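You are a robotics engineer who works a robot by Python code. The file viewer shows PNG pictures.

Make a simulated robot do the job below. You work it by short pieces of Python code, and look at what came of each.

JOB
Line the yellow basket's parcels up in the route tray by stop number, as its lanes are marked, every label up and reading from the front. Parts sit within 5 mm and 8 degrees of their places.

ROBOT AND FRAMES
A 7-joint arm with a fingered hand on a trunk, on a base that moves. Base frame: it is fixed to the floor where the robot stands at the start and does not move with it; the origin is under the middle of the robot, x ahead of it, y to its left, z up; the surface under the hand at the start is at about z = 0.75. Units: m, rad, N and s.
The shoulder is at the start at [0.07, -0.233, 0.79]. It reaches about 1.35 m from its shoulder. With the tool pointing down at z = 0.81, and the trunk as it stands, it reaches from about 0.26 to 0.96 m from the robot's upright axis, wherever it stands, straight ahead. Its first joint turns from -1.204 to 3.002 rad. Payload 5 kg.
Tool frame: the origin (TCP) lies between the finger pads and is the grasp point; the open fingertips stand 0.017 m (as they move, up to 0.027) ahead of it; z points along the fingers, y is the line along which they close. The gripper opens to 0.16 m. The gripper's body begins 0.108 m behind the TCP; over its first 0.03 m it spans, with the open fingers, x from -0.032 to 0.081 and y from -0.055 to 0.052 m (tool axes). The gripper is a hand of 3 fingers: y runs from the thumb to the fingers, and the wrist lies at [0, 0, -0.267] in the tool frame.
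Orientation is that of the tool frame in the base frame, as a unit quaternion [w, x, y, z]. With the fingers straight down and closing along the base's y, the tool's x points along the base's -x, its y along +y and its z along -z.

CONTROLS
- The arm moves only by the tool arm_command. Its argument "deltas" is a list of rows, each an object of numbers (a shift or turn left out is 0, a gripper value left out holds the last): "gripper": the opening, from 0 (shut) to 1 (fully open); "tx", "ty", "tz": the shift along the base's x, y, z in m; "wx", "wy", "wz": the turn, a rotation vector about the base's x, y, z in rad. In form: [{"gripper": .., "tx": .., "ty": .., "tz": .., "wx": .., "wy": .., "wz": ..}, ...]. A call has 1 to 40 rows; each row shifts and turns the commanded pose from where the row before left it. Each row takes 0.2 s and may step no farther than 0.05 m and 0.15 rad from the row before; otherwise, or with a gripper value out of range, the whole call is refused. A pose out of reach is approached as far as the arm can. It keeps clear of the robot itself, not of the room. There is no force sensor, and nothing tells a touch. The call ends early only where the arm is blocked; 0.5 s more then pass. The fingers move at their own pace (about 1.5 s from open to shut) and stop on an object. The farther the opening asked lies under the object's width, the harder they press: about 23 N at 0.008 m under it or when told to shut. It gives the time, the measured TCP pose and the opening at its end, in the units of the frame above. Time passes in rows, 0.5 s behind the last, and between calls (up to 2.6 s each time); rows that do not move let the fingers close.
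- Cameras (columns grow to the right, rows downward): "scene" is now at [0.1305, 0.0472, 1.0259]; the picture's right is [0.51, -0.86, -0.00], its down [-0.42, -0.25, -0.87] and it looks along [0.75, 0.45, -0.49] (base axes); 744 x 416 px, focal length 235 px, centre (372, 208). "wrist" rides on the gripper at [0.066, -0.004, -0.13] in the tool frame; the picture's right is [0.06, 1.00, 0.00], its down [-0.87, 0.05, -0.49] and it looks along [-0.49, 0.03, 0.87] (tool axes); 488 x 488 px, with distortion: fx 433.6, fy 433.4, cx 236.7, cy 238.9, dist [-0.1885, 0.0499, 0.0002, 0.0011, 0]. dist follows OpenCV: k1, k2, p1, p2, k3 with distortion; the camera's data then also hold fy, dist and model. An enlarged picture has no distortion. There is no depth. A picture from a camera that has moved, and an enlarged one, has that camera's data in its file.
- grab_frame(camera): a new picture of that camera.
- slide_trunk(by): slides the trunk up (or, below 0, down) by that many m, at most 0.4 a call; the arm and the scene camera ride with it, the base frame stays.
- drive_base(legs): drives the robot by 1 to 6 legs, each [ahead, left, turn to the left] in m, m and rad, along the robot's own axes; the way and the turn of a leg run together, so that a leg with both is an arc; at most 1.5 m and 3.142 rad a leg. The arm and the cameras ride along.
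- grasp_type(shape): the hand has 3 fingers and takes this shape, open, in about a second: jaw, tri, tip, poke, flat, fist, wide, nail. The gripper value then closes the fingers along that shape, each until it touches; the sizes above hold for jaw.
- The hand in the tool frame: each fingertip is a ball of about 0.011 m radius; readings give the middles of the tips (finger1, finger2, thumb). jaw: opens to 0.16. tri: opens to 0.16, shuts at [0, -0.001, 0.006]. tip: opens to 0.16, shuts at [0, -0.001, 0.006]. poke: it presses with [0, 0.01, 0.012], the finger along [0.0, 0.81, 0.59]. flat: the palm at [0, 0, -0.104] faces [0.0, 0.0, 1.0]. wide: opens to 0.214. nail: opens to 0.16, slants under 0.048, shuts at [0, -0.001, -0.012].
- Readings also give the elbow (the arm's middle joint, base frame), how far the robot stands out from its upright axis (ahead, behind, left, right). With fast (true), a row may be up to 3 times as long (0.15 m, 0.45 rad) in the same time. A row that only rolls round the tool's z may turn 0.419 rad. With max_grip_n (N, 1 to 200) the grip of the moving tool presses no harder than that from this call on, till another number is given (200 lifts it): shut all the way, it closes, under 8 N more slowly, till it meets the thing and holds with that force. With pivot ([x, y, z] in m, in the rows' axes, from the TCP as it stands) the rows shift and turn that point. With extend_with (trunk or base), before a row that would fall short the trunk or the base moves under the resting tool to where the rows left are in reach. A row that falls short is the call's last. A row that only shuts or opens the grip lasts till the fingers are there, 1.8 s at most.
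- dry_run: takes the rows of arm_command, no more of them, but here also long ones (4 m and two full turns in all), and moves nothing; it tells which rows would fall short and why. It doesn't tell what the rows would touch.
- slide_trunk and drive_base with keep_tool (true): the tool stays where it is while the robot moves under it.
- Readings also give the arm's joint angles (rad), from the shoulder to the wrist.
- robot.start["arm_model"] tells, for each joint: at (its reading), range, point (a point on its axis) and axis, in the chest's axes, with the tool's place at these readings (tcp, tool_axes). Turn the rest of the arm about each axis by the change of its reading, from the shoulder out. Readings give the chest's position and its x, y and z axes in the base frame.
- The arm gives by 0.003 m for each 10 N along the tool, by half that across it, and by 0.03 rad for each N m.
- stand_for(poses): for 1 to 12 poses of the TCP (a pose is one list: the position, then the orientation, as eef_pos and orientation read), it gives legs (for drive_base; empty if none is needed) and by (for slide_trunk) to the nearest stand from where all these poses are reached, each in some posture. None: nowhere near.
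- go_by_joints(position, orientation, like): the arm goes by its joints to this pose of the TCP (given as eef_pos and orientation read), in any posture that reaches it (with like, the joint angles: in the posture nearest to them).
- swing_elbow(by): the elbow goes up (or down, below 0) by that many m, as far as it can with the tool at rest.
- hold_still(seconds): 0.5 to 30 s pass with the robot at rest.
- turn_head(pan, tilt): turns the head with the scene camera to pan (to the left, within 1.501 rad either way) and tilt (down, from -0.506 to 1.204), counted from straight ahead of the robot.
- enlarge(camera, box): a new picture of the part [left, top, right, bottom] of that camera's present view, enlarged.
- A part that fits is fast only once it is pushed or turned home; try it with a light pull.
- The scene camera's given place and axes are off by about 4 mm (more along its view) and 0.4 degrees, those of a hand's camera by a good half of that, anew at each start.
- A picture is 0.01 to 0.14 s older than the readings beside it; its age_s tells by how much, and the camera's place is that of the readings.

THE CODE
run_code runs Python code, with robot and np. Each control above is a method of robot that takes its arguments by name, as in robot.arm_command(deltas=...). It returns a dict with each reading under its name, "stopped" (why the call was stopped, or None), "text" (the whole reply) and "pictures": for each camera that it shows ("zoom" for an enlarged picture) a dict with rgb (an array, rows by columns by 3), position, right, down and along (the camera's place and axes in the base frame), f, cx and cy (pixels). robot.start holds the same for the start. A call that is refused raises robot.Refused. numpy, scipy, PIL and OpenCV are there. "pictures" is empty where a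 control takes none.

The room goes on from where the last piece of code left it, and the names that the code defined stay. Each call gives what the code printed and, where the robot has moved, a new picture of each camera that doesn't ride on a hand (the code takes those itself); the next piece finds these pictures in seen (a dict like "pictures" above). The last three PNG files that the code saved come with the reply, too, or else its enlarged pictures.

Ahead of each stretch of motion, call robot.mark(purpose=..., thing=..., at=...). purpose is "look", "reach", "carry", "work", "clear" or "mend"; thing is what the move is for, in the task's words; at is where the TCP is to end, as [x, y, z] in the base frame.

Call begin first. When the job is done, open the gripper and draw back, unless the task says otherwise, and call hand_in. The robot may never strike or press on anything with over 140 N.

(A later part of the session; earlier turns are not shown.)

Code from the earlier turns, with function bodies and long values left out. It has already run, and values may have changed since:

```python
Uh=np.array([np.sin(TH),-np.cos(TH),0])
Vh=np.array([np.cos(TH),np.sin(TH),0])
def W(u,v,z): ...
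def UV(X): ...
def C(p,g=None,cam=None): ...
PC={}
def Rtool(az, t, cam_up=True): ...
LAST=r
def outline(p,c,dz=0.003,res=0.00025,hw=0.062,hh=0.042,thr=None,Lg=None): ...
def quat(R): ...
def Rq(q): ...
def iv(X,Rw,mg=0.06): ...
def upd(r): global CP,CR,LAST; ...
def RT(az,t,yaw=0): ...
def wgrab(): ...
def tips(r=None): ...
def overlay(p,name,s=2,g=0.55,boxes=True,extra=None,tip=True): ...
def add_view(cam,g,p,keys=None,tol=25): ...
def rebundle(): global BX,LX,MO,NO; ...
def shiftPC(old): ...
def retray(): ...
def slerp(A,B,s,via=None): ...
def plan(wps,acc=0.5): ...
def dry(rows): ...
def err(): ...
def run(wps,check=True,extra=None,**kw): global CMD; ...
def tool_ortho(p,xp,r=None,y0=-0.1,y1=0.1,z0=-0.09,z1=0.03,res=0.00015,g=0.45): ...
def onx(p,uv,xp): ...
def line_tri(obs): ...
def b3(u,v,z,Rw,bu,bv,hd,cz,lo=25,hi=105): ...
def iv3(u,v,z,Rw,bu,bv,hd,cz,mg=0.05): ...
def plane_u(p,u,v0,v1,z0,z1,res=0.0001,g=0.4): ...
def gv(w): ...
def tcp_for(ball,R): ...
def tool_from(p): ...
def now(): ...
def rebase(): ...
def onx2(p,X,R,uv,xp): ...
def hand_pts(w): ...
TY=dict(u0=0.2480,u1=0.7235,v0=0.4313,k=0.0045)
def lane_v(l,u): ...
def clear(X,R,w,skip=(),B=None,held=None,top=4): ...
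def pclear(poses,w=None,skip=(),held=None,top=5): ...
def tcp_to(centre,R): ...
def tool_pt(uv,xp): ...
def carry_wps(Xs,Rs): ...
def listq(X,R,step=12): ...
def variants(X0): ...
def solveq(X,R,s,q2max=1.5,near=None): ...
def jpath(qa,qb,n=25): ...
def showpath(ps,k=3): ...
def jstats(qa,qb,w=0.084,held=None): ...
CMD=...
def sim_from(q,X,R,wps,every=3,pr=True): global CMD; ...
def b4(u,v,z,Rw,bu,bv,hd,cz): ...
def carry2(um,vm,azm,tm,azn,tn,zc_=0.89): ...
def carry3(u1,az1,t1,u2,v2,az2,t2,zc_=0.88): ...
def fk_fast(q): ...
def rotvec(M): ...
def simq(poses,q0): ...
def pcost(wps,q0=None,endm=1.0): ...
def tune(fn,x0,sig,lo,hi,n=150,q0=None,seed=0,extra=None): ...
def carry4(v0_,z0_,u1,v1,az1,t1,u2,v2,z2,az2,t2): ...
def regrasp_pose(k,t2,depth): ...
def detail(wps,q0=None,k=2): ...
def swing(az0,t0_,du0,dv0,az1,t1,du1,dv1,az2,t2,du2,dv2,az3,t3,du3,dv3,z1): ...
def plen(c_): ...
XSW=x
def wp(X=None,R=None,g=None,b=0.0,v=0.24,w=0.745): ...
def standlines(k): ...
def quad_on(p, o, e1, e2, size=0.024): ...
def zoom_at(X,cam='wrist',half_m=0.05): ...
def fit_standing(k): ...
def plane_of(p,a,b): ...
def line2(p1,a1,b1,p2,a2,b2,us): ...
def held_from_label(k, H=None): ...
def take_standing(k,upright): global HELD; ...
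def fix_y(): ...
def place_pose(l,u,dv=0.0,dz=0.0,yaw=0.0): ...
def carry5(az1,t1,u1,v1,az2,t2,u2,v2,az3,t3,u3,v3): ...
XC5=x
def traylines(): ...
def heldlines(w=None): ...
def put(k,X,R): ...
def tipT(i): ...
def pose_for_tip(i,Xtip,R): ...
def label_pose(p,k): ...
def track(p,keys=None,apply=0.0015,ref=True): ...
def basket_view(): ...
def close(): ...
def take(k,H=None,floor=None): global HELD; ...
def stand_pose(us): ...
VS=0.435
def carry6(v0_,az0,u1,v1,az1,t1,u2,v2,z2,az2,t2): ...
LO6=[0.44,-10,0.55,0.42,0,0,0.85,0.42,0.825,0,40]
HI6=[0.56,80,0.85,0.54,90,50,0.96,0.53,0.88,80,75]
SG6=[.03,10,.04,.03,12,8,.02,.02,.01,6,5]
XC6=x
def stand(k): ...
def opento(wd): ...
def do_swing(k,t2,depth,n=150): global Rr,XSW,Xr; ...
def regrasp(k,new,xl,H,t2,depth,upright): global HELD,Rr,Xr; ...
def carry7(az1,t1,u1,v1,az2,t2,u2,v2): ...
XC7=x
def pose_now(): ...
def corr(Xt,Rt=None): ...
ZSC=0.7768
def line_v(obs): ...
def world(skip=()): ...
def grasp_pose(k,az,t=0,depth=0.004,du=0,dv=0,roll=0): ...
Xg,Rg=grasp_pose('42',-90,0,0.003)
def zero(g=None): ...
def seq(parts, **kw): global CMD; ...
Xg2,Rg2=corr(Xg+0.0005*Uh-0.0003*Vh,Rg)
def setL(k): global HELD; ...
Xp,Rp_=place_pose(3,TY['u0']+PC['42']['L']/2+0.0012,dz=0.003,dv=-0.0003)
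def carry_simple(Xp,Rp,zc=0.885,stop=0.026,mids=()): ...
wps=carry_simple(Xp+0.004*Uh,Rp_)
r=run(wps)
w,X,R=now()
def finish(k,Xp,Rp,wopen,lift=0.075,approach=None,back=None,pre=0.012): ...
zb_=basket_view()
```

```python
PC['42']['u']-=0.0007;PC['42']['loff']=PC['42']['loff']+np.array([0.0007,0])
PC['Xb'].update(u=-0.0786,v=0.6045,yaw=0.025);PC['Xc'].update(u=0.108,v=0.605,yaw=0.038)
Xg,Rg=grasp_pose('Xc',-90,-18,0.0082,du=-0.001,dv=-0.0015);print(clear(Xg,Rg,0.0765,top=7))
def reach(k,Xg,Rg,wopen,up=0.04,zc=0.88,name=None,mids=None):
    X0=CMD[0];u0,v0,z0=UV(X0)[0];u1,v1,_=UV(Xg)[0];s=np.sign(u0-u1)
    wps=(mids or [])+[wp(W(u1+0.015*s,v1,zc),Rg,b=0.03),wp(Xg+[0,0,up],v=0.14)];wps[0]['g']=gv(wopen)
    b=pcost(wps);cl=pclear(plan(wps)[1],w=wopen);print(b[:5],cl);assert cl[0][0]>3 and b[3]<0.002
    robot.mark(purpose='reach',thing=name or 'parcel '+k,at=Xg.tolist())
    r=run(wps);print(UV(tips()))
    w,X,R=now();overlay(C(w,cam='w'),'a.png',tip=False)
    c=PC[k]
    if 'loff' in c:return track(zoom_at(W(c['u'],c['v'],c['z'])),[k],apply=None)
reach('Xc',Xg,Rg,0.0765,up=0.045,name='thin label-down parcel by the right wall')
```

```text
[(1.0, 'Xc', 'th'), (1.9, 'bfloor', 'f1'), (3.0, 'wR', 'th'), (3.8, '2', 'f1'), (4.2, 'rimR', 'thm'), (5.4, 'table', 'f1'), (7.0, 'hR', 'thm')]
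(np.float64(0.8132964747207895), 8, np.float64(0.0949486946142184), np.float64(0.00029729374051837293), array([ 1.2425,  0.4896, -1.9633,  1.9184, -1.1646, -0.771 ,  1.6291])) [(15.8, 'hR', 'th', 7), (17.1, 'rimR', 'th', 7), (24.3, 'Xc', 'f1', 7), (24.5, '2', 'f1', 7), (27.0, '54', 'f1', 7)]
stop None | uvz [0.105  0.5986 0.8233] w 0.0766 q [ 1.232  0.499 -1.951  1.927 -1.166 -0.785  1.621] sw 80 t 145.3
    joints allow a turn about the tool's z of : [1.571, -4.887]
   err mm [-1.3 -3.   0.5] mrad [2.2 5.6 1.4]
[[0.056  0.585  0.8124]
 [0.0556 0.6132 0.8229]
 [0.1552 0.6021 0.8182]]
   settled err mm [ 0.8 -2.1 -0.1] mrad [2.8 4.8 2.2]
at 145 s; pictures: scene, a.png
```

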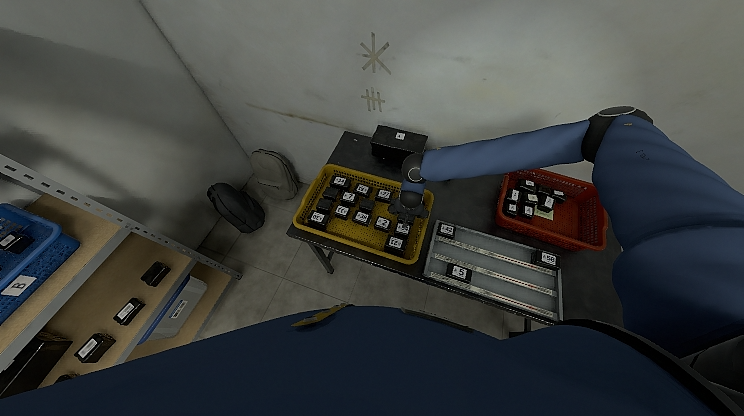

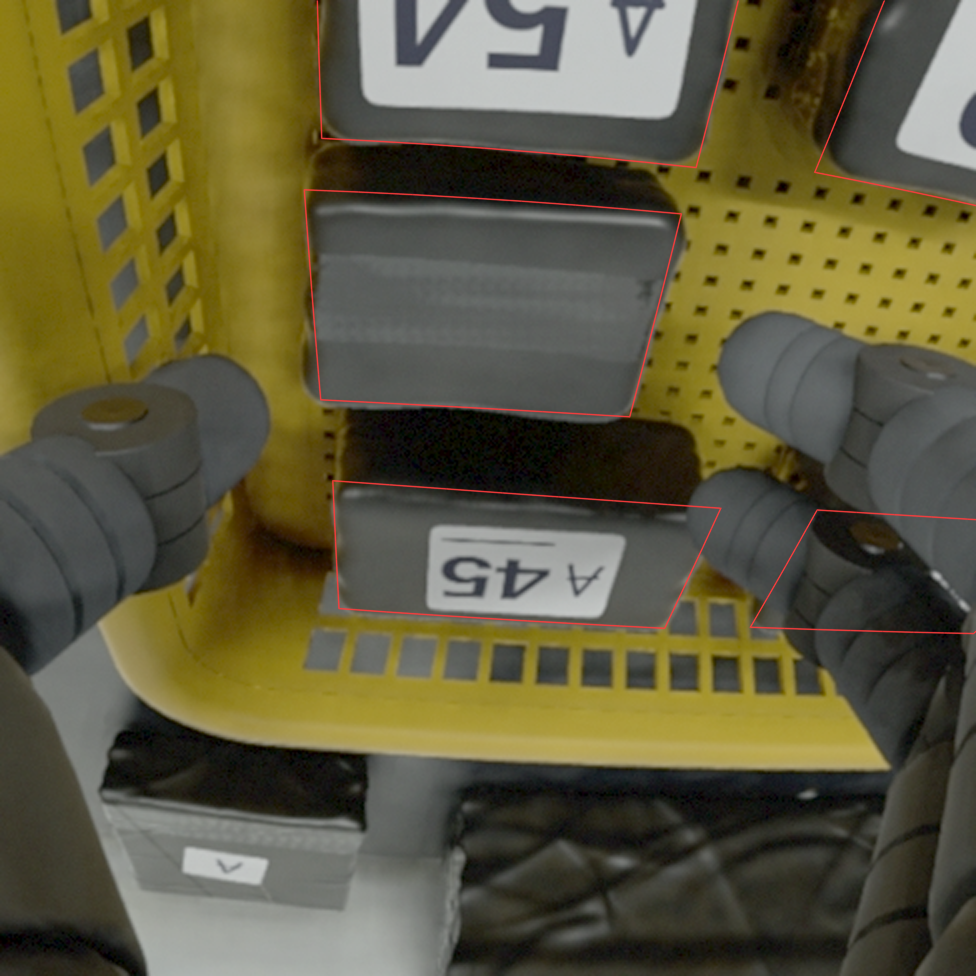

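```python
PC['Xc'].update(v=0.6056,L=0.0735)
Xg,Rg=grasp_pose('Xc',-90,-18,0.008,du=0.0,dv=-0.0015)
def grab(k,Xg,Rg,pre=0.02):
    Xg2,Rg2=corr(Xg,Rg);r=seq([[wp(Xg2+[0,0,pre],Rg2,v=0.08,b=0.003),wp(Xg2,v=0.05)],'rest',0])
    w=take(k);setL(k)
    if 'loff' in PC[k]:held_from_label(k)
    overlay(C(w,cam='w'),'a.png',tip=False,extra=heldlines(w))
grab('Xc',Xg,Rg)
def stand_pose(us):
    s=np.sign(HELD[1][0,1]);e2=np.array([0,0,s]);e3=-Uh;Rp=np.c_[np.cross(e2,e3),e2,e3];R=Rp@HELD[1].T
    return W(us,VS,ZSC+0.001)-R@HELD[0],R
Xs,Rs=stand_pose(0.885);print(UV(Xs),np.degrees(np.arccos(-Rs[2,2])),clear(Xs,Rs,0.07,held=HELD))
def plan_station(x0,n=220):
    x,b=tune(carry6,x0,SG6,LO6,HI6,n=n,extra=lambda c_:plen(c_)+(3 if c_[1]>40 else 0));print(np.round(x,3),b[:5])
    rows,poses=plan(carry6(*x));print(dry(rows),pclear(poses[3:],w=LAST['grip_width'],held=HELD));return x
XC6b=plan_station([0.52,-10,0.62,0.5,55,8,0.89,0.49,0.828,28,72])
```

```text
corr mm [-0.3  2.3 -0. ]
stop None | uvz [0.1055 0.6031 0.7793] w 0.0707 q [ 1.19   0.482 -1.976  1.845 -1.084 -0.794  1.543] sw 79 t 147.4
    joints allow a turn about the tool's z of : [1.745, -4.712]
   err mm [-1.5 -1.4  1.4] mrad [1.2 1.1 3.8]
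[[0.0154, 0.047, 0.0076], [-0.0144, 0.0457, 0.0065], [-0.0002, -0.0465, 0.0055]]
held [ 0.0018 -0.0001  0.0126]
[[0.8725 0.4349 0.7799]] 72.11976233156092 [(-0.2, 'table', 'held'), (5.2, 'sidewall', 'palm'), (18.9, 'rail2', 'palm'), (19.0, 'rail1', 'palm')]
[  0.525 -10.      0.624   0.465  53.83    4.736   0.89    0.5     0.825  28.     73.174] (np.float64(8.587043077907893), 37, np.float64(0.3431734511834791), np.float64(0.00020741257329503801), array([-0.0611,  1.1648, -1.1006,  1.692 ,  0.546 , -1.9067, -2.4229]))
None [(-0.2, 'table', 'held', 33), (5.2, 'sidewall', 'palm', 33), (18.9, 'rail2', 'palm', 33), (19.0, 'rail1', 'palm', 33), (27.2, 'trayfloor', 'palm', 33)]
at 147 s; pictures: scene, a.png
```

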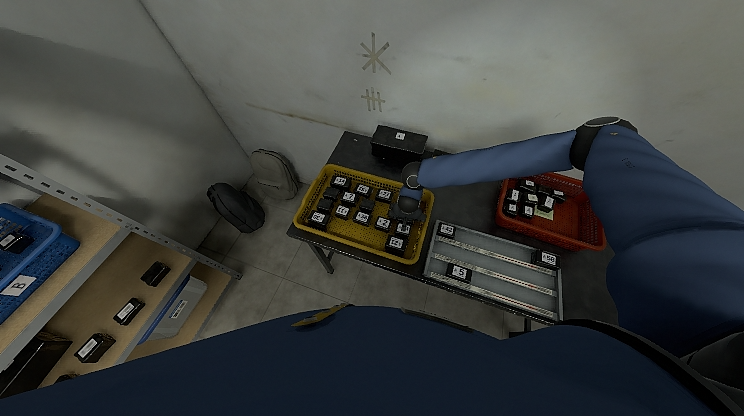

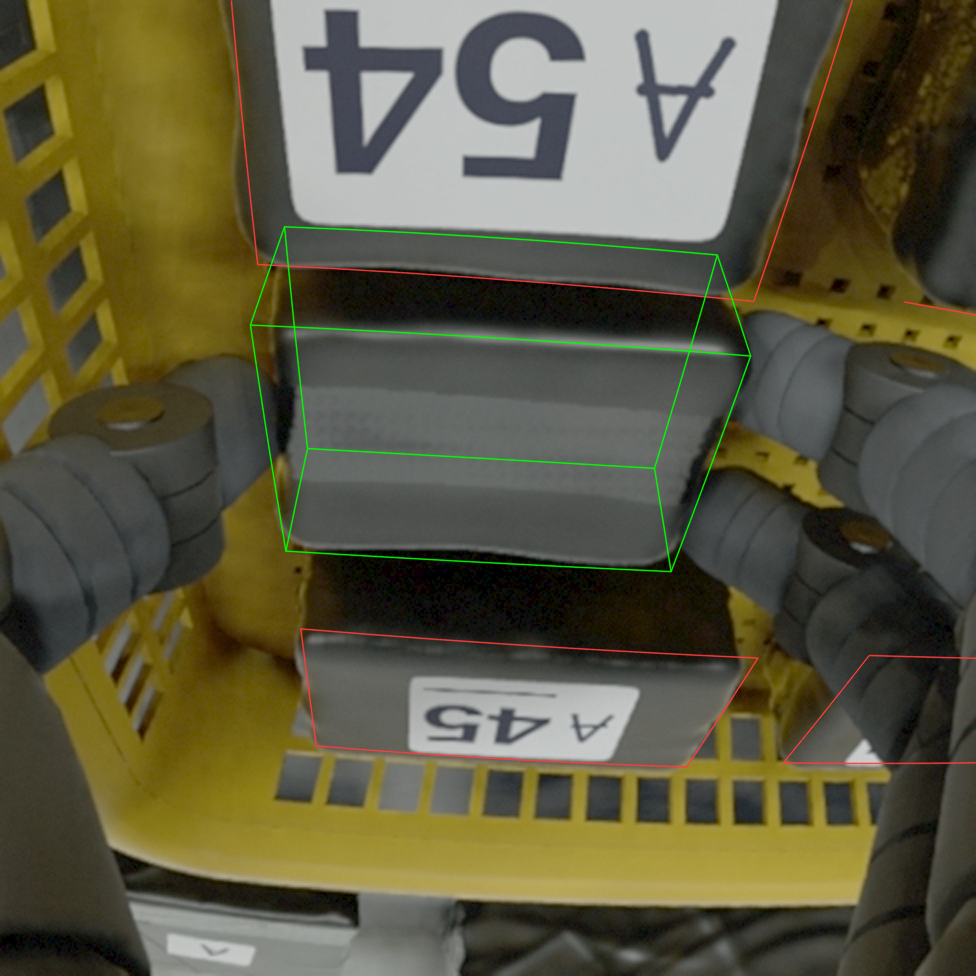

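```python
import inspect
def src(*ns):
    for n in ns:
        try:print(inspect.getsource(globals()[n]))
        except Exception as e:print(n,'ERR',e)
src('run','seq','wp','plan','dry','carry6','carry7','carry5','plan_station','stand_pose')
```

```text
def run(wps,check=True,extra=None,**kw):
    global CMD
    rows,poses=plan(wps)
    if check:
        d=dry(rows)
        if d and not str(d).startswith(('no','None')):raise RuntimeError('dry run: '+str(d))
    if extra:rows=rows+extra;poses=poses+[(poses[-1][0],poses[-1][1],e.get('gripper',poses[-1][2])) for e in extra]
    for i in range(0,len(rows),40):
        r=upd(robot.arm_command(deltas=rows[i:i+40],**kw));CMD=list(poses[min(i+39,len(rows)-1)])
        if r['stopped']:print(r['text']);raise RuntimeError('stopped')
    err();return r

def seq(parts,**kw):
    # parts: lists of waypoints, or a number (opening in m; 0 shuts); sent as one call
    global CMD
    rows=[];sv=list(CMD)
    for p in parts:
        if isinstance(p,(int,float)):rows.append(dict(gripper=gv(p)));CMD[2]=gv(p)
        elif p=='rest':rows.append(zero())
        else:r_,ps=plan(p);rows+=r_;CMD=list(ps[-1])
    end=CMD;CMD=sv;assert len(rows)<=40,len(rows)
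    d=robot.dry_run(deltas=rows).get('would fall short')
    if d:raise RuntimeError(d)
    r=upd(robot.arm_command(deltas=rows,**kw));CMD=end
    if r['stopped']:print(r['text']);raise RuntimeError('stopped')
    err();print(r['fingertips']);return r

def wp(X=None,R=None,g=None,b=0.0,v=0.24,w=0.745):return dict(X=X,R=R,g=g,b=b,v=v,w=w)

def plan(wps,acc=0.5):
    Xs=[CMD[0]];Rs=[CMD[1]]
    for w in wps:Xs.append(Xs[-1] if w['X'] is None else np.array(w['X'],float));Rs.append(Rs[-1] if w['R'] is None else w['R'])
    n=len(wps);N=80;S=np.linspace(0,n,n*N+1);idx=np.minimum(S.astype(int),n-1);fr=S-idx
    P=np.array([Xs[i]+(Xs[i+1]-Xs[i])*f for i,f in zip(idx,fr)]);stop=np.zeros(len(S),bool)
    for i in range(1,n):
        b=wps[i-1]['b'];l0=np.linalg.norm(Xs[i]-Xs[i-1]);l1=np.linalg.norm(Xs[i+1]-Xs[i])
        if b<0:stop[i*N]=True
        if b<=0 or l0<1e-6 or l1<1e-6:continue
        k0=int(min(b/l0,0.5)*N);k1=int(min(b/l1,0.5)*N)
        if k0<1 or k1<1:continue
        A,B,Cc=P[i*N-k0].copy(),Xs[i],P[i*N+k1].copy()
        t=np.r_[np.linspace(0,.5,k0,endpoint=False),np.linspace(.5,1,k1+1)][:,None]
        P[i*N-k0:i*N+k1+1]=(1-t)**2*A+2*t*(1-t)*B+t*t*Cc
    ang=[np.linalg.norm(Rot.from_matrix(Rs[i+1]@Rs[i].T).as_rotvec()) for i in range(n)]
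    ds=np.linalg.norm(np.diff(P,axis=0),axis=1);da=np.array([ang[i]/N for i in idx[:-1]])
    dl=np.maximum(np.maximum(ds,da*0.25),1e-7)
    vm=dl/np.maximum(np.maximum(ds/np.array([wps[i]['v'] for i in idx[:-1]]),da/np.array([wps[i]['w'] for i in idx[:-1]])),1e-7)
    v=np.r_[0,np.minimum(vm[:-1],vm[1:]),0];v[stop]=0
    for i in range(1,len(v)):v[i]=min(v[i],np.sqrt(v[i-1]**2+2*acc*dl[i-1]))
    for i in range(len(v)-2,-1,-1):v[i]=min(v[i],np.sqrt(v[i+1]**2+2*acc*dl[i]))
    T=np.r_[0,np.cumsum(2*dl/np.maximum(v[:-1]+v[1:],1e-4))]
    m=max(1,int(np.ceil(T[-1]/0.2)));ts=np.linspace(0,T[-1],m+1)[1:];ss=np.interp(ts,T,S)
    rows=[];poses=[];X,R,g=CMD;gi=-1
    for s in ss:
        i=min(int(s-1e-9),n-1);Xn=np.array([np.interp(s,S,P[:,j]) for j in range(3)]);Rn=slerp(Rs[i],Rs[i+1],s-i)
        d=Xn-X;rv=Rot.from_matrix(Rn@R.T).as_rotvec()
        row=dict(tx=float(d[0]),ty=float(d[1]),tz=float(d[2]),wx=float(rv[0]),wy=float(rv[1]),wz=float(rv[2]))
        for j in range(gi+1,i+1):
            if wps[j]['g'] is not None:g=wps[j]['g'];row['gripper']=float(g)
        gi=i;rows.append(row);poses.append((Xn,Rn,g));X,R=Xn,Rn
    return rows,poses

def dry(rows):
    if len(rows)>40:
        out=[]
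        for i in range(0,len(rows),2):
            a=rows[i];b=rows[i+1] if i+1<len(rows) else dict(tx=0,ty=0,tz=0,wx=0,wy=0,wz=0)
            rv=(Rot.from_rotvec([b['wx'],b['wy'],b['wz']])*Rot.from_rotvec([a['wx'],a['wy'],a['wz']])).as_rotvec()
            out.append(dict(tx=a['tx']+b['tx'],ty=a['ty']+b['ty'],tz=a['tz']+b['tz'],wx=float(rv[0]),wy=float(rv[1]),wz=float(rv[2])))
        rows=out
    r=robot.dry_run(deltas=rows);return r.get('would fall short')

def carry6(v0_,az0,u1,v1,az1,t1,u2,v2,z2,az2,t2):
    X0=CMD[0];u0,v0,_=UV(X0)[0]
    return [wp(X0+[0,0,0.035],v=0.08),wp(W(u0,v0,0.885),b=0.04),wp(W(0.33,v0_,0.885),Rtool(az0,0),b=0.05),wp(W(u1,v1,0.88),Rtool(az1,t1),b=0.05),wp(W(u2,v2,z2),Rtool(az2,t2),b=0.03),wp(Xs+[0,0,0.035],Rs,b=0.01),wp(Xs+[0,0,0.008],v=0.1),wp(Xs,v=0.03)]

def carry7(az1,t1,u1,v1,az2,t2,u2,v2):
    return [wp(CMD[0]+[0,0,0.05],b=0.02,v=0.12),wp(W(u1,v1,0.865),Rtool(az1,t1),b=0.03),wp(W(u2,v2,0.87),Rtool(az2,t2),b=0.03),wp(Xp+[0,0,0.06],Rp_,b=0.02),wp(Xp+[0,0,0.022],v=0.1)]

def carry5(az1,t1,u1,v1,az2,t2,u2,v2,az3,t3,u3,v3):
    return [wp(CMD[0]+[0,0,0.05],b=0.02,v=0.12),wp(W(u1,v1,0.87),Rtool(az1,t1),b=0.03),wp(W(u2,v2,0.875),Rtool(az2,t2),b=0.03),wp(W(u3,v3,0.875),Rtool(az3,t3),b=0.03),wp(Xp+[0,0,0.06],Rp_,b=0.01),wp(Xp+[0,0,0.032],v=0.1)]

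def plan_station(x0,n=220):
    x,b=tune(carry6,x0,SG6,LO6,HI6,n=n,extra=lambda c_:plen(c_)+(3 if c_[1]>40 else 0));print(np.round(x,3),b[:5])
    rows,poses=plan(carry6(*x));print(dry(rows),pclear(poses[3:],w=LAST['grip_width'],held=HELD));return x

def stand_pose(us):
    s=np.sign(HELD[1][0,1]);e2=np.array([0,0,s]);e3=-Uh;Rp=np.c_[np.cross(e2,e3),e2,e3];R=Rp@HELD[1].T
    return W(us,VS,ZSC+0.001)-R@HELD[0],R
at 147 s; pictures: none, as the robot has not moved
```

```python
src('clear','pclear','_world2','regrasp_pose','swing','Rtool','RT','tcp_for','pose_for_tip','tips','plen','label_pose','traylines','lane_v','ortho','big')
print(np.round(XC6b,3),np.round(XC6,3),XSW,XC7,XC5)
print({k:{a:(np.round(b,4).tolist() if not isinstance(b,bool) else b) for a,b in c.items()} for k,c in PC.items() if k in('Xc','5','58','42')})
print(HELD)
w=wgrab();overlay(C(w,cam='w'),'a.png',tip=False,extra=heldlines(w))
p=robot.grab_frame(camera='scene')['pictures']['scene'];overlay(C(p,cam='s'),'b.png',tip=False,boxes=False)
```

```text
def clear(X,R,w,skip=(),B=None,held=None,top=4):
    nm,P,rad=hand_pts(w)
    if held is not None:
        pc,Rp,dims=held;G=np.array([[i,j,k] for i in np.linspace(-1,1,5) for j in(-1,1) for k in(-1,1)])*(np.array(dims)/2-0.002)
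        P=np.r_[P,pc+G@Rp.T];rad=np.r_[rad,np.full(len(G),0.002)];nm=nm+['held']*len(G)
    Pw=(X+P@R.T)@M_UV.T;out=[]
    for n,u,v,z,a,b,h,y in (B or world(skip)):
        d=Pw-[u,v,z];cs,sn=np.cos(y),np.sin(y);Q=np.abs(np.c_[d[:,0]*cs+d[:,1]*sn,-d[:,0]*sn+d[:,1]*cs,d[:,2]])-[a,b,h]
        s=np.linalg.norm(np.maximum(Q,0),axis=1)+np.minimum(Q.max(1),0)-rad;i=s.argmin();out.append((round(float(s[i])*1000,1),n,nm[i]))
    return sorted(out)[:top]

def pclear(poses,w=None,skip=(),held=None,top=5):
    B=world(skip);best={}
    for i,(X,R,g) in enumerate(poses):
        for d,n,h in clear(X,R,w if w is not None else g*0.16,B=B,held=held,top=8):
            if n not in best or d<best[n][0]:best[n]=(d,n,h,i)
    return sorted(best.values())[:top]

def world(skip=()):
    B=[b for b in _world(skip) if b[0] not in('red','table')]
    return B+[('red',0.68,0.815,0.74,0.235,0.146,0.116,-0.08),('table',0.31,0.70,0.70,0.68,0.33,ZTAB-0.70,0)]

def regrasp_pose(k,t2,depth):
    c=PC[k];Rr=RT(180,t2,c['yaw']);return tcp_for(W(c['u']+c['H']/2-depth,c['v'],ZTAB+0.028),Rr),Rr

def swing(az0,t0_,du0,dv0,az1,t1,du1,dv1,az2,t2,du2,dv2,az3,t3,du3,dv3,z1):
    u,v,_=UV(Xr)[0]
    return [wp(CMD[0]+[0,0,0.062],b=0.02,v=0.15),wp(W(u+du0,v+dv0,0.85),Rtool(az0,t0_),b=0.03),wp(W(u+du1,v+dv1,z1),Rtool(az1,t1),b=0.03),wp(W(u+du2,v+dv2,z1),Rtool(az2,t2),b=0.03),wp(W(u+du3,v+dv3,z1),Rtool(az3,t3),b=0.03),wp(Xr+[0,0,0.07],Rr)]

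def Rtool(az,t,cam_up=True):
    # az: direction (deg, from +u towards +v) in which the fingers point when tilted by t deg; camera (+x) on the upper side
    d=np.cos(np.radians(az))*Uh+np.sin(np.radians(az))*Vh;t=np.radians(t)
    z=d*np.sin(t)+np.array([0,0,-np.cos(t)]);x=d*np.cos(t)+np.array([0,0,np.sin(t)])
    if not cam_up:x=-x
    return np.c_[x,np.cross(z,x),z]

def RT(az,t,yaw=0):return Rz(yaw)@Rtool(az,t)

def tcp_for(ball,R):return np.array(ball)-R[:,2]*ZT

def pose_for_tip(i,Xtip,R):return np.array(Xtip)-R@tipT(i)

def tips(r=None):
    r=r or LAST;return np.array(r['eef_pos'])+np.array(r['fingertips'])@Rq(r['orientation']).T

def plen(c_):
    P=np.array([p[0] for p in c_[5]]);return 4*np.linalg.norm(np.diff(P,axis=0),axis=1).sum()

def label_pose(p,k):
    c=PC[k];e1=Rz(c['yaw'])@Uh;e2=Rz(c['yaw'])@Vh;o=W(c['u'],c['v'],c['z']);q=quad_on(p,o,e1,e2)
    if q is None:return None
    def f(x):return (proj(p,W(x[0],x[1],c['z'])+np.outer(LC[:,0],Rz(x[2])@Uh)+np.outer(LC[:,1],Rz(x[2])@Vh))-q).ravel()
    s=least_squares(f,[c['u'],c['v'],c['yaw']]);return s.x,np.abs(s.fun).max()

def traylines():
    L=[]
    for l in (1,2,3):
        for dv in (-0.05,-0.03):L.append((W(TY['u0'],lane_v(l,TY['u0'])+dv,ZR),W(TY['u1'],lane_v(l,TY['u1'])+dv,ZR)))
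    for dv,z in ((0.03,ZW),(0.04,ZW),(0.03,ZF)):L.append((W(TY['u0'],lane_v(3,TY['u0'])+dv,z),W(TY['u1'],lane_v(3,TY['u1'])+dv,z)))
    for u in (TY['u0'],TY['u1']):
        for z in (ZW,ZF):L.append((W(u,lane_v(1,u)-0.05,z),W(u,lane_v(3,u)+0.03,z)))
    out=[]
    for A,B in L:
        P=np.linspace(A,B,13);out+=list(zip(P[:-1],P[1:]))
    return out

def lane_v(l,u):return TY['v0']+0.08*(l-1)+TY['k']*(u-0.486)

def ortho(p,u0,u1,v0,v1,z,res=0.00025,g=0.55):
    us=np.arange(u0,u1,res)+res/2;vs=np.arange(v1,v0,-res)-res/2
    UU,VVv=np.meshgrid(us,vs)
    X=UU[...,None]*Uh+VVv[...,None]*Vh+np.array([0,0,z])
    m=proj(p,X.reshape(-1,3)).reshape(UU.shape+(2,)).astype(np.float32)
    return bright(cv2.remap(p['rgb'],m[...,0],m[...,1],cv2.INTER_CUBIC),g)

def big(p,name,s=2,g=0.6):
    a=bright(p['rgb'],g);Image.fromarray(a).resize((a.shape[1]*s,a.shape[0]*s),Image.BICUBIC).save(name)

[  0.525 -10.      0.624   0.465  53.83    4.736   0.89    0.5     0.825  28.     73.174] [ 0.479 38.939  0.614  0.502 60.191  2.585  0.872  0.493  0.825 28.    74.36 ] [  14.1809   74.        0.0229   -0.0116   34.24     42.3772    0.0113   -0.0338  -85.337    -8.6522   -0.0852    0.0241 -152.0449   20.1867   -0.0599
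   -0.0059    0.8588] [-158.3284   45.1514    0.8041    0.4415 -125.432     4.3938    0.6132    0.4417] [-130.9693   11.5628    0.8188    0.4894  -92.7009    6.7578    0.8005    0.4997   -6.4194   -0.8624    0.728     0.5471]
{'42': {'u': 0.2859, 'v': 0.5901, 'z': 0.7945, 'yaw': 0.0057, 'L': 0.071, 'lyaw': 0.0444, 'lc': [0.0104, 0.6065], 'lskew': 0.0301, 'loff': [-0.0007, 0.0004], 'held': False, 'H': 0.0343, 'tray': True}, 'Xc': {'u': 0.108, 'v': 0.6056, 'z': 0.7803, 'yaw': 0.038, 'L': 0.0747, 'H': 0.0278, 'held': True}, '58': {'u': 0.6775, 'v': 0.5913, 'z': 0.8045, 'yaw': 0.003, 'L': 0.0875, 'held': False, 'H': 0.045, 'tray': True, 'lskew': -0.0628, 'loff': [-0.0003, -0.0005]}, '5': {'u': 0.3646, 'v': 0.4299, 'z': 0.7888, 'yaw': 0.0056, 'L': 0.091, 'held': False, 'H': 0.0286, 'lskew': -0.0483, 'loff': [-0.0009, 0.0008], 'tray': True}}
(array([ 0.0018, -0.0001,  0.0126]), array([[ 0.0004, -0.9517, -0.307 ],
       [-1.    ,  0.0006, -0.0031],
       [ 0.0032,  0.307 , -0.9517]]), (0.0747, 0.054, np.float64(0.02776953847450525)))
at 147 s; pictures: a.png, b.png
```

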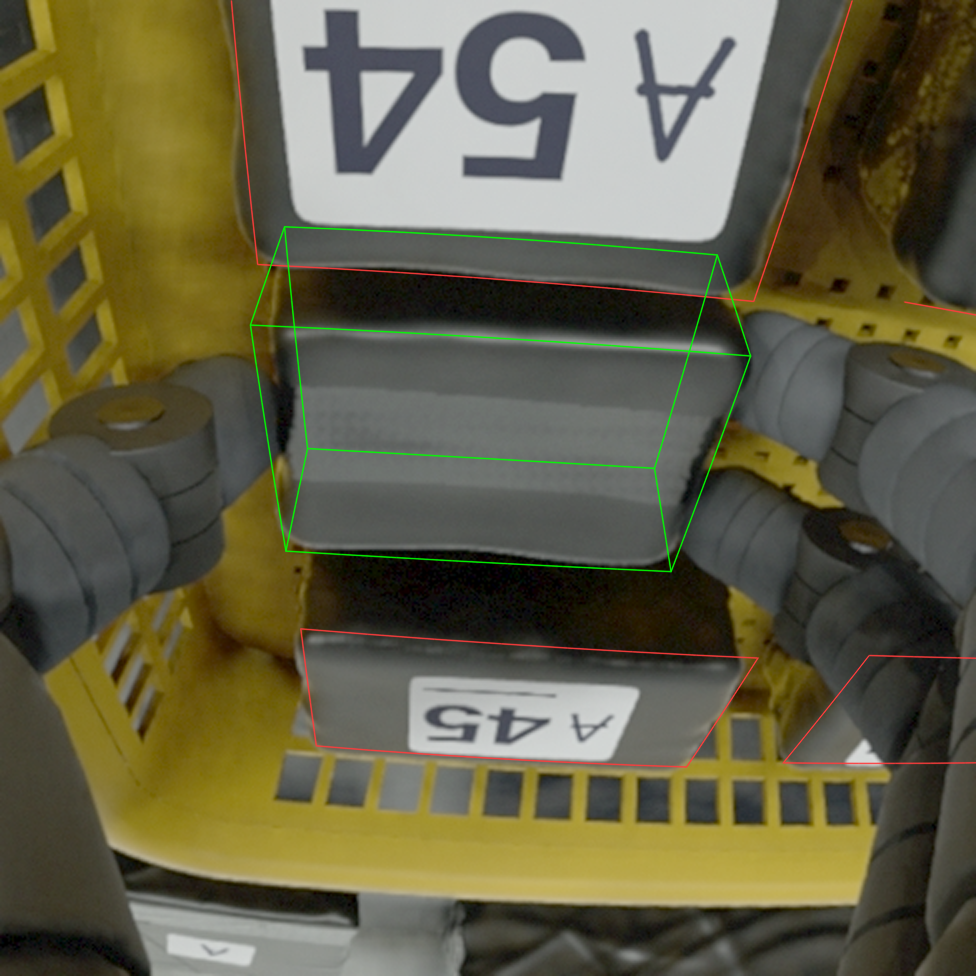

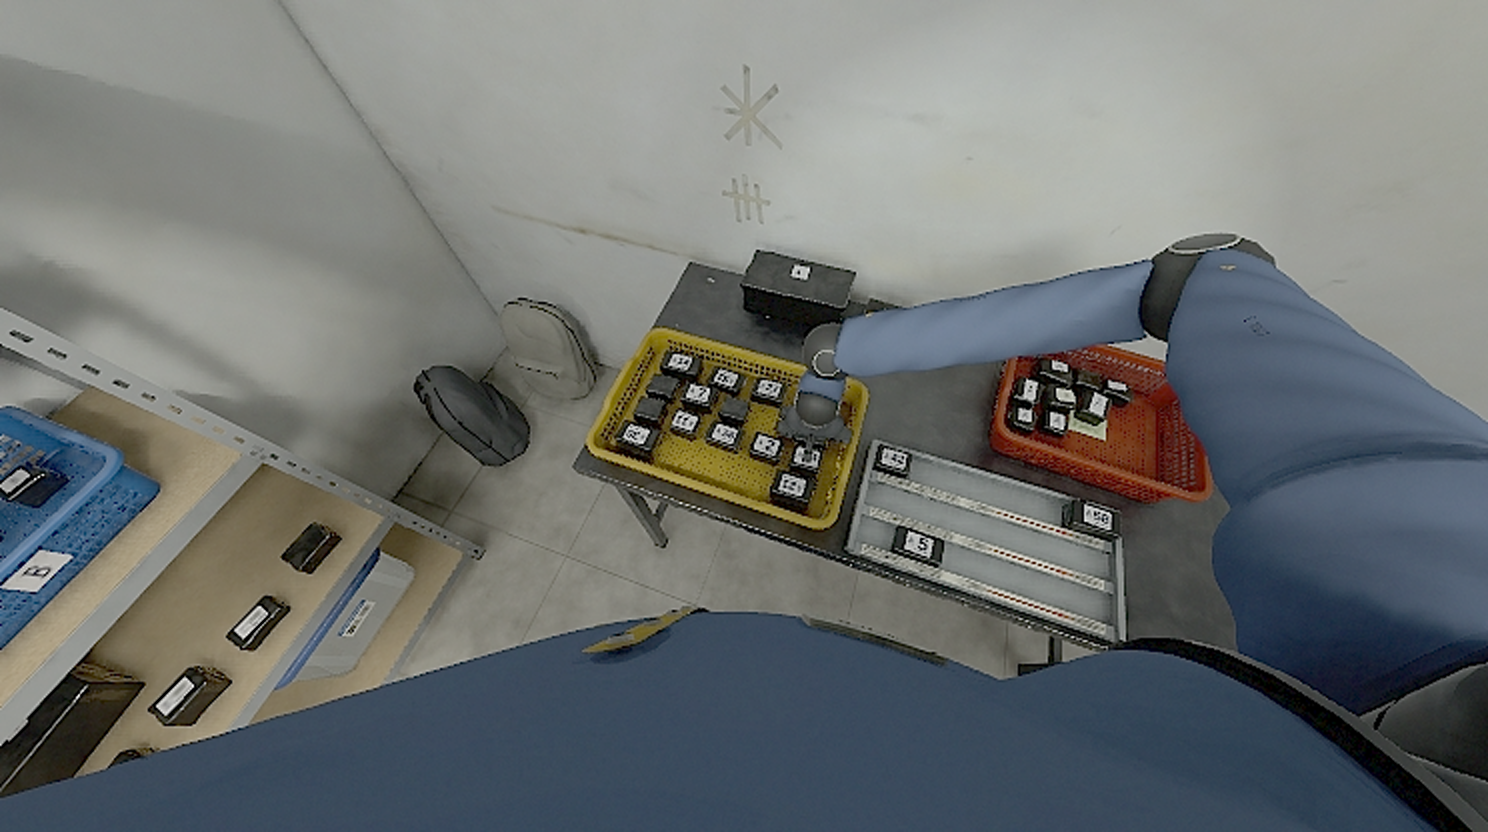

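```python
Xs,Rs=stand_pose(0.89)
print(UV(Xs),UV(Rs[:,2]))
x=plan_station(XC6b,n=120)
detail(carry6(*x),k=4)
```

```text
[[0.8775 0.4349 0.7799]] [[ 0.9517  0.0032 -0.307 ]]
[  0.534 -10.      0.616   0.465  53.83    5.373   0.897   0.499   0.825  28.     73.174] (np.float64(8.501732458211139), 37, np.float64(0.34549582222466924), np.float64(0.00020705892591054657), array([-0.0138,  1.1724, -1.1778,  1.6812,  0.6356, -1.9074, -2.4799]))
None [(-0.2, 'table', 'held', 33), (6.7, 'sidewall', 'palm', 33), (21.3, 'rail1', 'palm', 33), (21.3, 'rail2', 'palm', 33), (28.1, 'trayfloor', 'palm', 33)]
0 [0.11 0.6  0.79] [-0.01  0.31 -0.95] [ 1.2   0.49 -1.97  1.86 -1.1  -0.79  1.55] 79 0.000
4 [0.12 0.6  0.88] [-0.01  0.3  -0.95] [ 1.31  0.53 -1.93  2.02 -1.25 -0.72  1.65] 80 0.000
8 [0.21 0.57 0.88] [-0.06  0.17 -0.98] [ 1.34  0.75 -1.98  2.13 -1.09 -0.61  0.89] 75 0.000
12 [0.3  0.54 0.88] [-0.02  0.03 -1.  ] [ 1.39  0.91 -2.05  2.16 -1.06 -0.46  0.2 ] 70 0.000
16 [0.44 0.51 0.88] [ 0.03  0.02 -1.  ] [ 1.42  1.15 -2.15  2.22 -1.02 -0.5  -0.58] 63 0.000
20 [0.59 0.47 0.88] [ 0.05  0.07 -1.  ] [ 1.43  1.49 -2.22  2.23 -0.9  -0.55 -1.55] 58 0.000
24 [0.72 0.48 0.86] [ 0.4   0.32 -0.86] [ 1.33  1.54 -2.33  2.19 -0.66 -1.05 -1.71] 45 0.000
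28 [0.85 0.49 0.83] [ 0.76  0.45 -0.47] [ 0.83  1.39 -2.08  1.94 -0.44 -1.56 -1.55] 30 0.000
32 [0.88 0.45 0.82] [ 0.95  0.11 -0.3 ] [ 0.04  1.26 -1.27  1.78  0.53 -1.87 -2.38] 36 0.000
36 [0.88 0.43 0.78] [ 0.95  0.   -0.31] [-0.01  1.17 -1.18  1.68  0.64 -1.91 -2.48] 40 0.000
36 [0.88 0.43 0.78] [ 0.95  0.   -0.31] [-0.01  1.17 -1.18  1.68  0.64 -1.91 -2.48] 40 0.000
at 147 s; pictures: scene
```

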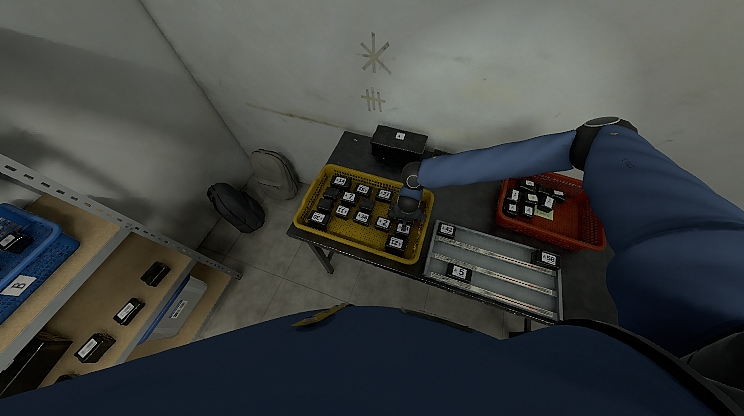

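```python
XC6b=x
robot.mark(purpose='carry',thing='label-down parcel, to stand it on its edge for turning over',at=Xs.tolist())
r=run(carry6(*XC6b));print(r['grip_width'])
w,X,R=now();overlay(C(w,cam='w'),'a.png',tip=False,boxes=False,extra=heldlines(w))
print(UV(X+R@HELD[0]),UV((R@HELD[1]).T))
```

```text
stop None | uvz [0.8756 0.4358 0.7781] w 0.0682 q [ 0.016  1.169 -1.215  1.679  0.67  -1.922 -2.506] sw 40 t 156.9
    joints allow a turn about the tool's z of : [5.76, -1.571]
   err mm [-1.9  0.9 -1.8] mrad [ -3.4   2.4 -10.4]
0.0682
   settled err mm [ 0.4 -1.2 -2.1] mrad [-2.8  1.7 -5.3]
[[0.8904 0.4338 0.7756]] [[ 0.0053  1.     -0.0028]
 [-0.0017 -0.0027 -1.    ]
 [-1.      0.0053  0.0017]]
at 157 s; pictures: scene, a.png
```

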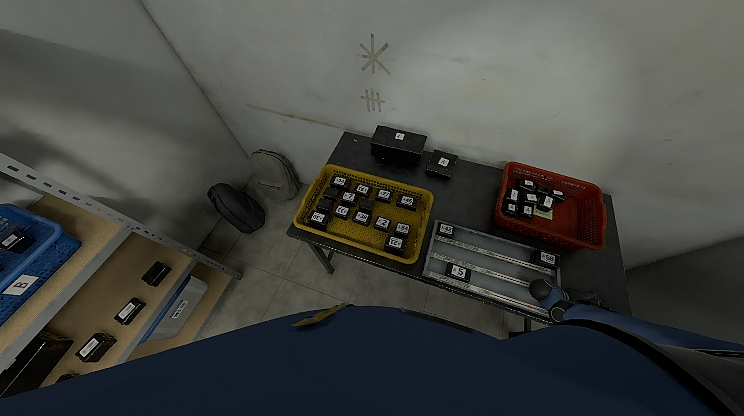

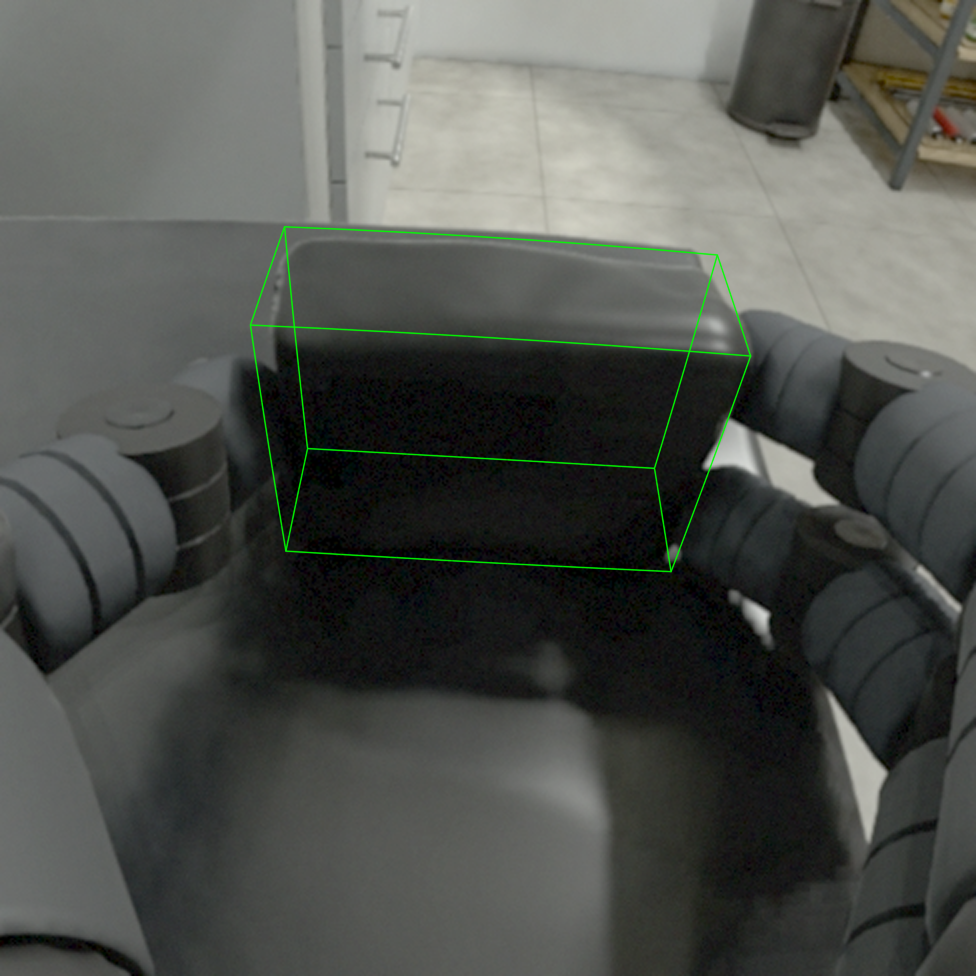

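```python
stand('Xc')
robot.mark(purpose='clear',thing='standing parcel',at=(CMD[0]+[0,0,0.06]).tolist())
opento(PC['Xc']['L']+0.018)
xl=do_swing('Xc',74,0.0085)
```

```text
Xc stands at [0.8899 0.4342 0.7757]
stop None | uvz [0.8756 0.4358 0.7782] w 0.0925 q [ 0.016  1.169 -1.215  1.679  0.67  -1.922 -2.505] sw 40 t 158.1
    joints allow a turn about the tool's z of : [5.76, -1.571]
[  16.078   74.       0.014   -0.019   32.844   40.856   -0.004   -0.029  -76.395   -7.791   -0.052    0.025 -150.563   21.419   -0.064   -0.021    0.863] (np.float64(5.479067347343419), 40, np.float64(0.2803882451116593), np.float64(0.0002637194810368523), array([-0.0232,  1.3162, -1.1761,  0.7936, -0.2584,  1.7576,  1.7047]))
[(24.4, 'Xc', 'f2', 36), (69.2, 'table', 'f2', 0), (74.0, 'sidewall', 'palm', 0), (87.7, 'rail1', 'wrist', 0), (91.9, 'rail2', 'palm', 0)]
stop None | uvz [0.9001 0.4338 0.8498] w 0.0926 q [ 0.164  1.307 -1.403  0.759 -0.548  1.792  1.405] sw 22 t 168.1
    joints allow a turn about the tool's z of : [1.92, -5.934]
   err mm [-1.  -0.3 -0.9] mrad [ 5.3 -2.7 -3.4]
   settled err mm [ 0.5 -0.9 -0.6] mrad [ 4.5 -0.3 -3.9]
label centre [0.9014 0.4316 0.7759] yaw -0.1 roll 0.5 res 1.42 expected [0.9038 0.4342 0.778 ]
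at 168 s; pictures: scene, a.png, b.png
```

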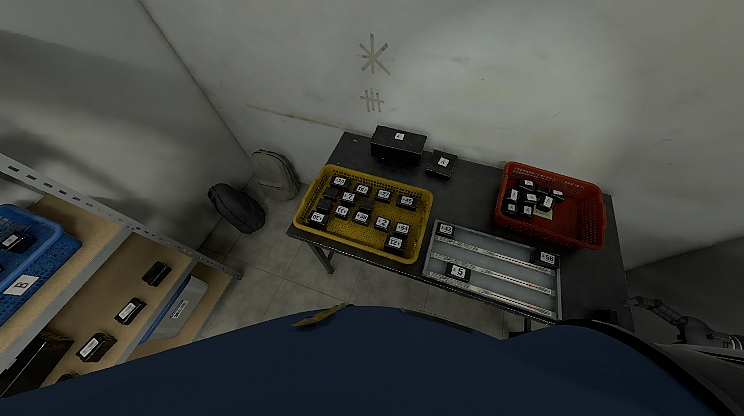

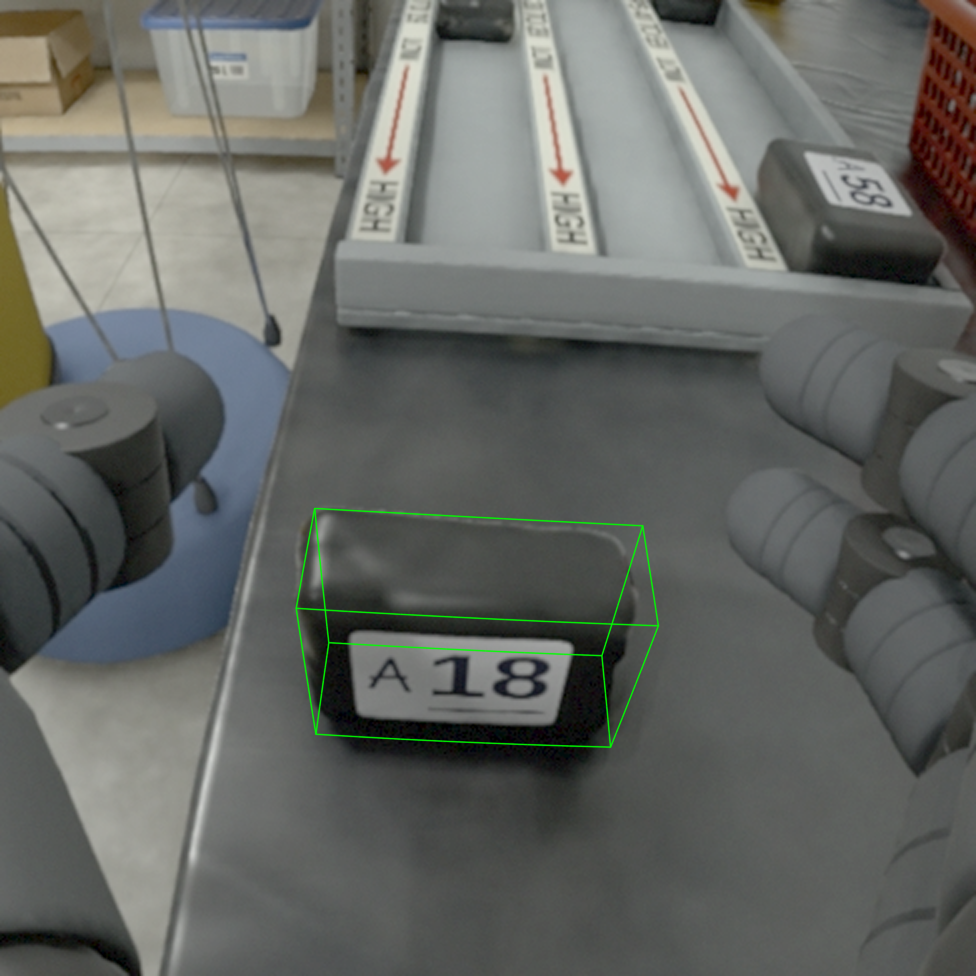

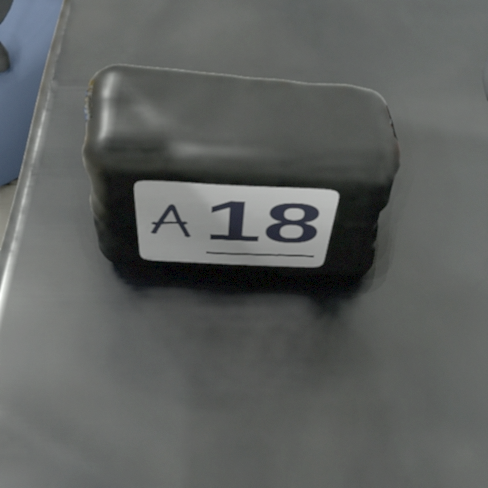

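```python
PC['Xc']['v']=0.4324;PC['Xc']['L']=0.072;PC['Xc']['b']=0.036
regrasp('Xc','18',xl,0.0278,74,0.0088,True)
print(LAST['grip_width'],HELD)
```

```text
[(2.6, 'table', 'f2'), (8.3, '18', 'f1'), (138.8, 'red', 'f1m'), (143.8, 'sidewall', 'f1')]
stop None | uvz [0.8988 0.4312 0.779 ] w 0.069 q [ 0.182  1.121 -1.464  0.475 -0.422  1.892  1.491] sw 20 t 171.7
    joints allow a turn about the tool's z of : [1.571, -5.585]
   err mm [ 0.9 -0.8 -1.7] mrad [ 3.6  1.3 -2.1]
[[0.015, 0.0453, 0.0063], [-0.0153, 0.0446, 0.0064], [0.0, -0.0472, 0.0043]]
[ 0.0026 -0.0011  0.0114]
label vs model: mm [-0.5 -2.5  0.1] deg [-0.1 -0.6  0.9] res 0.28
0.069 (array([ 0.0026, -0.0011,  0.0114]), array([[-0.0044,  0.9613, -0.2755],
       [ 1.    ,  0.0053,  0.0025],
       [ 0.0039, -0.2755, -0.9613]]), (0.072, 0.054, 0.0278))
at 172 s; pictures: scene, a.png
```

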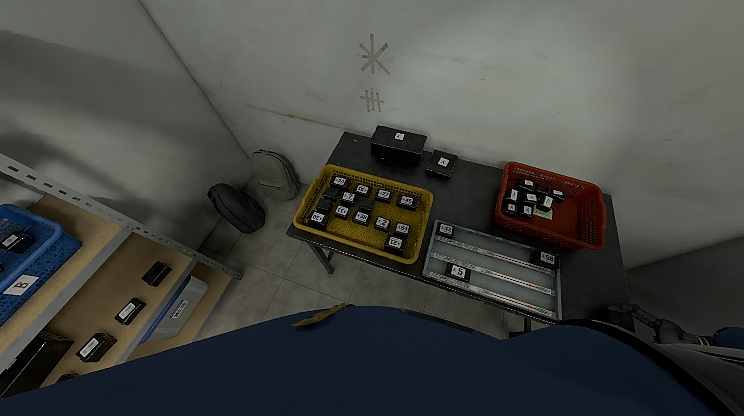

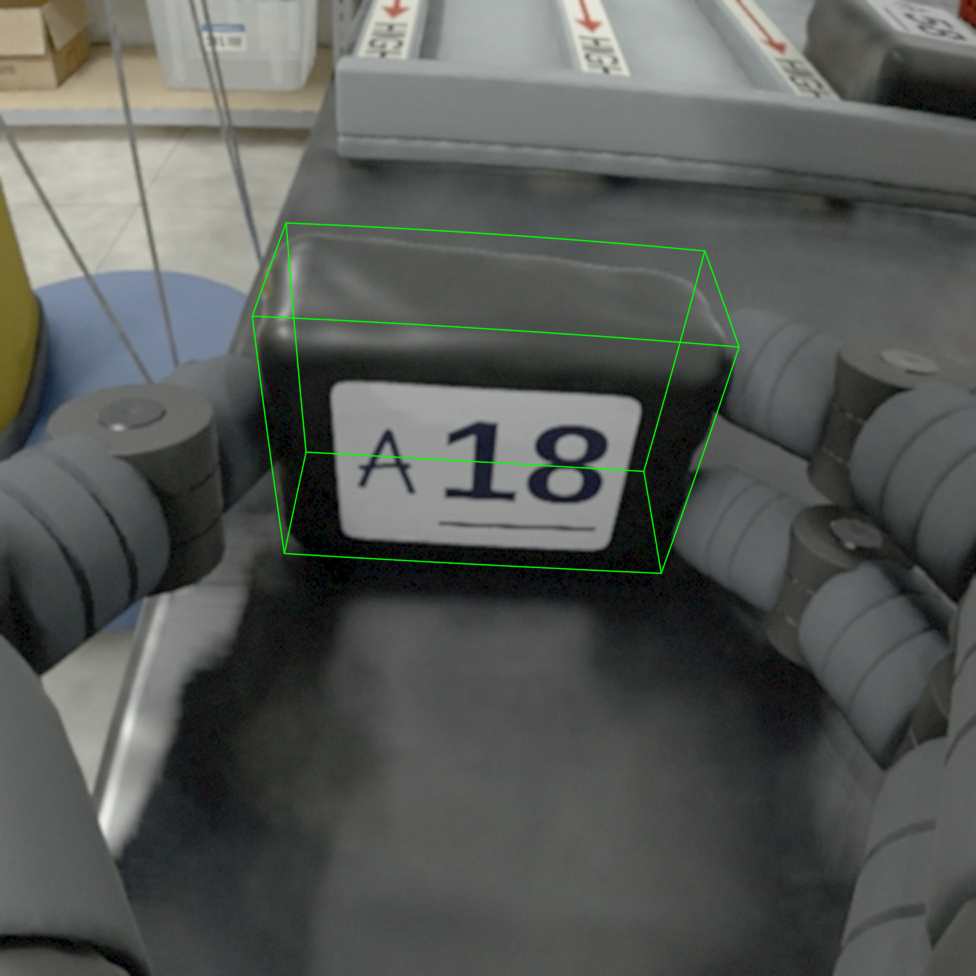

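```python
HELD=(HELD[0]-0.002*HELD[1][:,1],HELD[1],(0.0725,0.053,0.0278));PC['18']['loff']=np.array([-0.0005,-0.0005]);PC['18']['L']=0.0725
Xp,Rp_=place_pose(1,0.6545);print(UV(Xp),UV(Rp_.T))
print(clear(Xp,Rp_,0.069,held=HELD,top=6));print(clear(Xp,Rp_,0.078,top=6))
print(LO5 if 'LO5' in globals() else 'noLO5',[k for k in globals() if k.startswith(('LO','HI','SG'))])
# future flips vs. a filled lane 1
sv={k:dict(v) for k,v in PC.items()}
PC['18'].update(u=0.686,v=0.432,z=0.788,held=False,tray=True,yaw=0);PC['14'].update(u=0.601,v=0.432,z=0.803,tray=True,yaw=0)
for t in (70,72):
    R=Rtool(0,t);print(t,clear(W(0.875,0.435,0.779),R,0.09,top=5))
PC.clear();PC.update(sv)
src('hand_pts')
```

```text
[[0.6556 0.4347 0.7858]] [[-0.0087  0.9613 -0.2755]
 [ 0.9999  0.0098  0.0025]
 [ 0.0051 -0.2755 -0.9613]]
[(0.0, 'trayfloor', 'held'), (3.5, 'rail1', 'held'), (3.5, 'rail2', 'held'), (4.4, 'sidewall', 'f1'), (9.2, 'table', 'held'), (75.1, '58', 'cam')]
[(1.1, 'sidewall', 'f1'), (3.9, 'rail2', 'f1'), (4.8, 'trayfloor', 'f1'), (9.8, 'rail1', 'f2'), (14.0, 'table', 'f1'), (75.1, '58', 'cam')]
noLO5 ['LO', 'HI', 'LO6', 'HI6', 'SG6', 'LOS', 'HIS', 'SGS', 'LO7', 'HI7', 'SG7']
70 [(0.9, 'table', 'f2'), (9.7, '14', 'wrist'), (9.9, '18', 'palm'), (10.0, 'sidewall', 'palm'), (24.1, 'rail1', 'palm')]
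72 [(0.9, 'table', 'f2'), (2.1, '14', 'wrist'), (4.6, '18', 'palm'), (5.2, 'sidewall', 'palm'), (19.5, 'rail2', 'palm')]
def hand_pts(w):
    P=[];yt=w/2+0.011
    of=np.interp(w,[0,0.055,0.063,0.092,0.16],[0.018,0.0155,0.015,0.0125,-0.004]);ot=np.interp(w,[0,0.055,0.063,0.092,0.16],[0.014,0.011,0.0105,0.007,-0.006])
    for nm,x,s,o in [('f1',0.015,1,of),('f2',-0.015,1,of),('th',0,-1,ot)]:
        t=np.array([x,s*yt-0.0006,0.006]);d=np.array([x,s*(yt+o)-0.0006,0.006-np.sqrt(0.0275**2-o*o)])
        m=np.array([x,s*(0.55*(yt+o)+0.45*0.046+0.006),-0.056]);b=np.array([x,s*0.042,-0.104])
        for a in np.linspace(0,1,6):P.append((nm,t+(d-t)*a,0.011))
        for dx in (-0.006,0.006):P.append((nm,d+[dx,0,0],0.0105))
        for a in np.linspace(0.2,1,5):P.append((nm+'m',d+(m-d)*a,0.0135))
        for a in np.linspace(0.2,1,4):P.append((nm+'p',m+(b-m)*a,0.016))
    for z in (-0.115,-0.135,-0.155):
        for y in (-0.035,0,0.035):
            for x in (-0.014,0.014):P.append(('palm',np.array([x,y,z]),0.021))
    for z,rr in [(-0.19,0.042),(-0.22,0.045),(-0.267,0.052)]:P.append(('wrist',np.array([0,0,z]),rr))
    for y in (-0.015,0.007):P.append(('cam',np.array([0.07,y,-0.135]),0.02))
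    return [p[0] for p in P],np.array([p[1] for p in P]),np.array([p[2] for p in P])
at 172 s; pictures: none, as the robot has not moved
```

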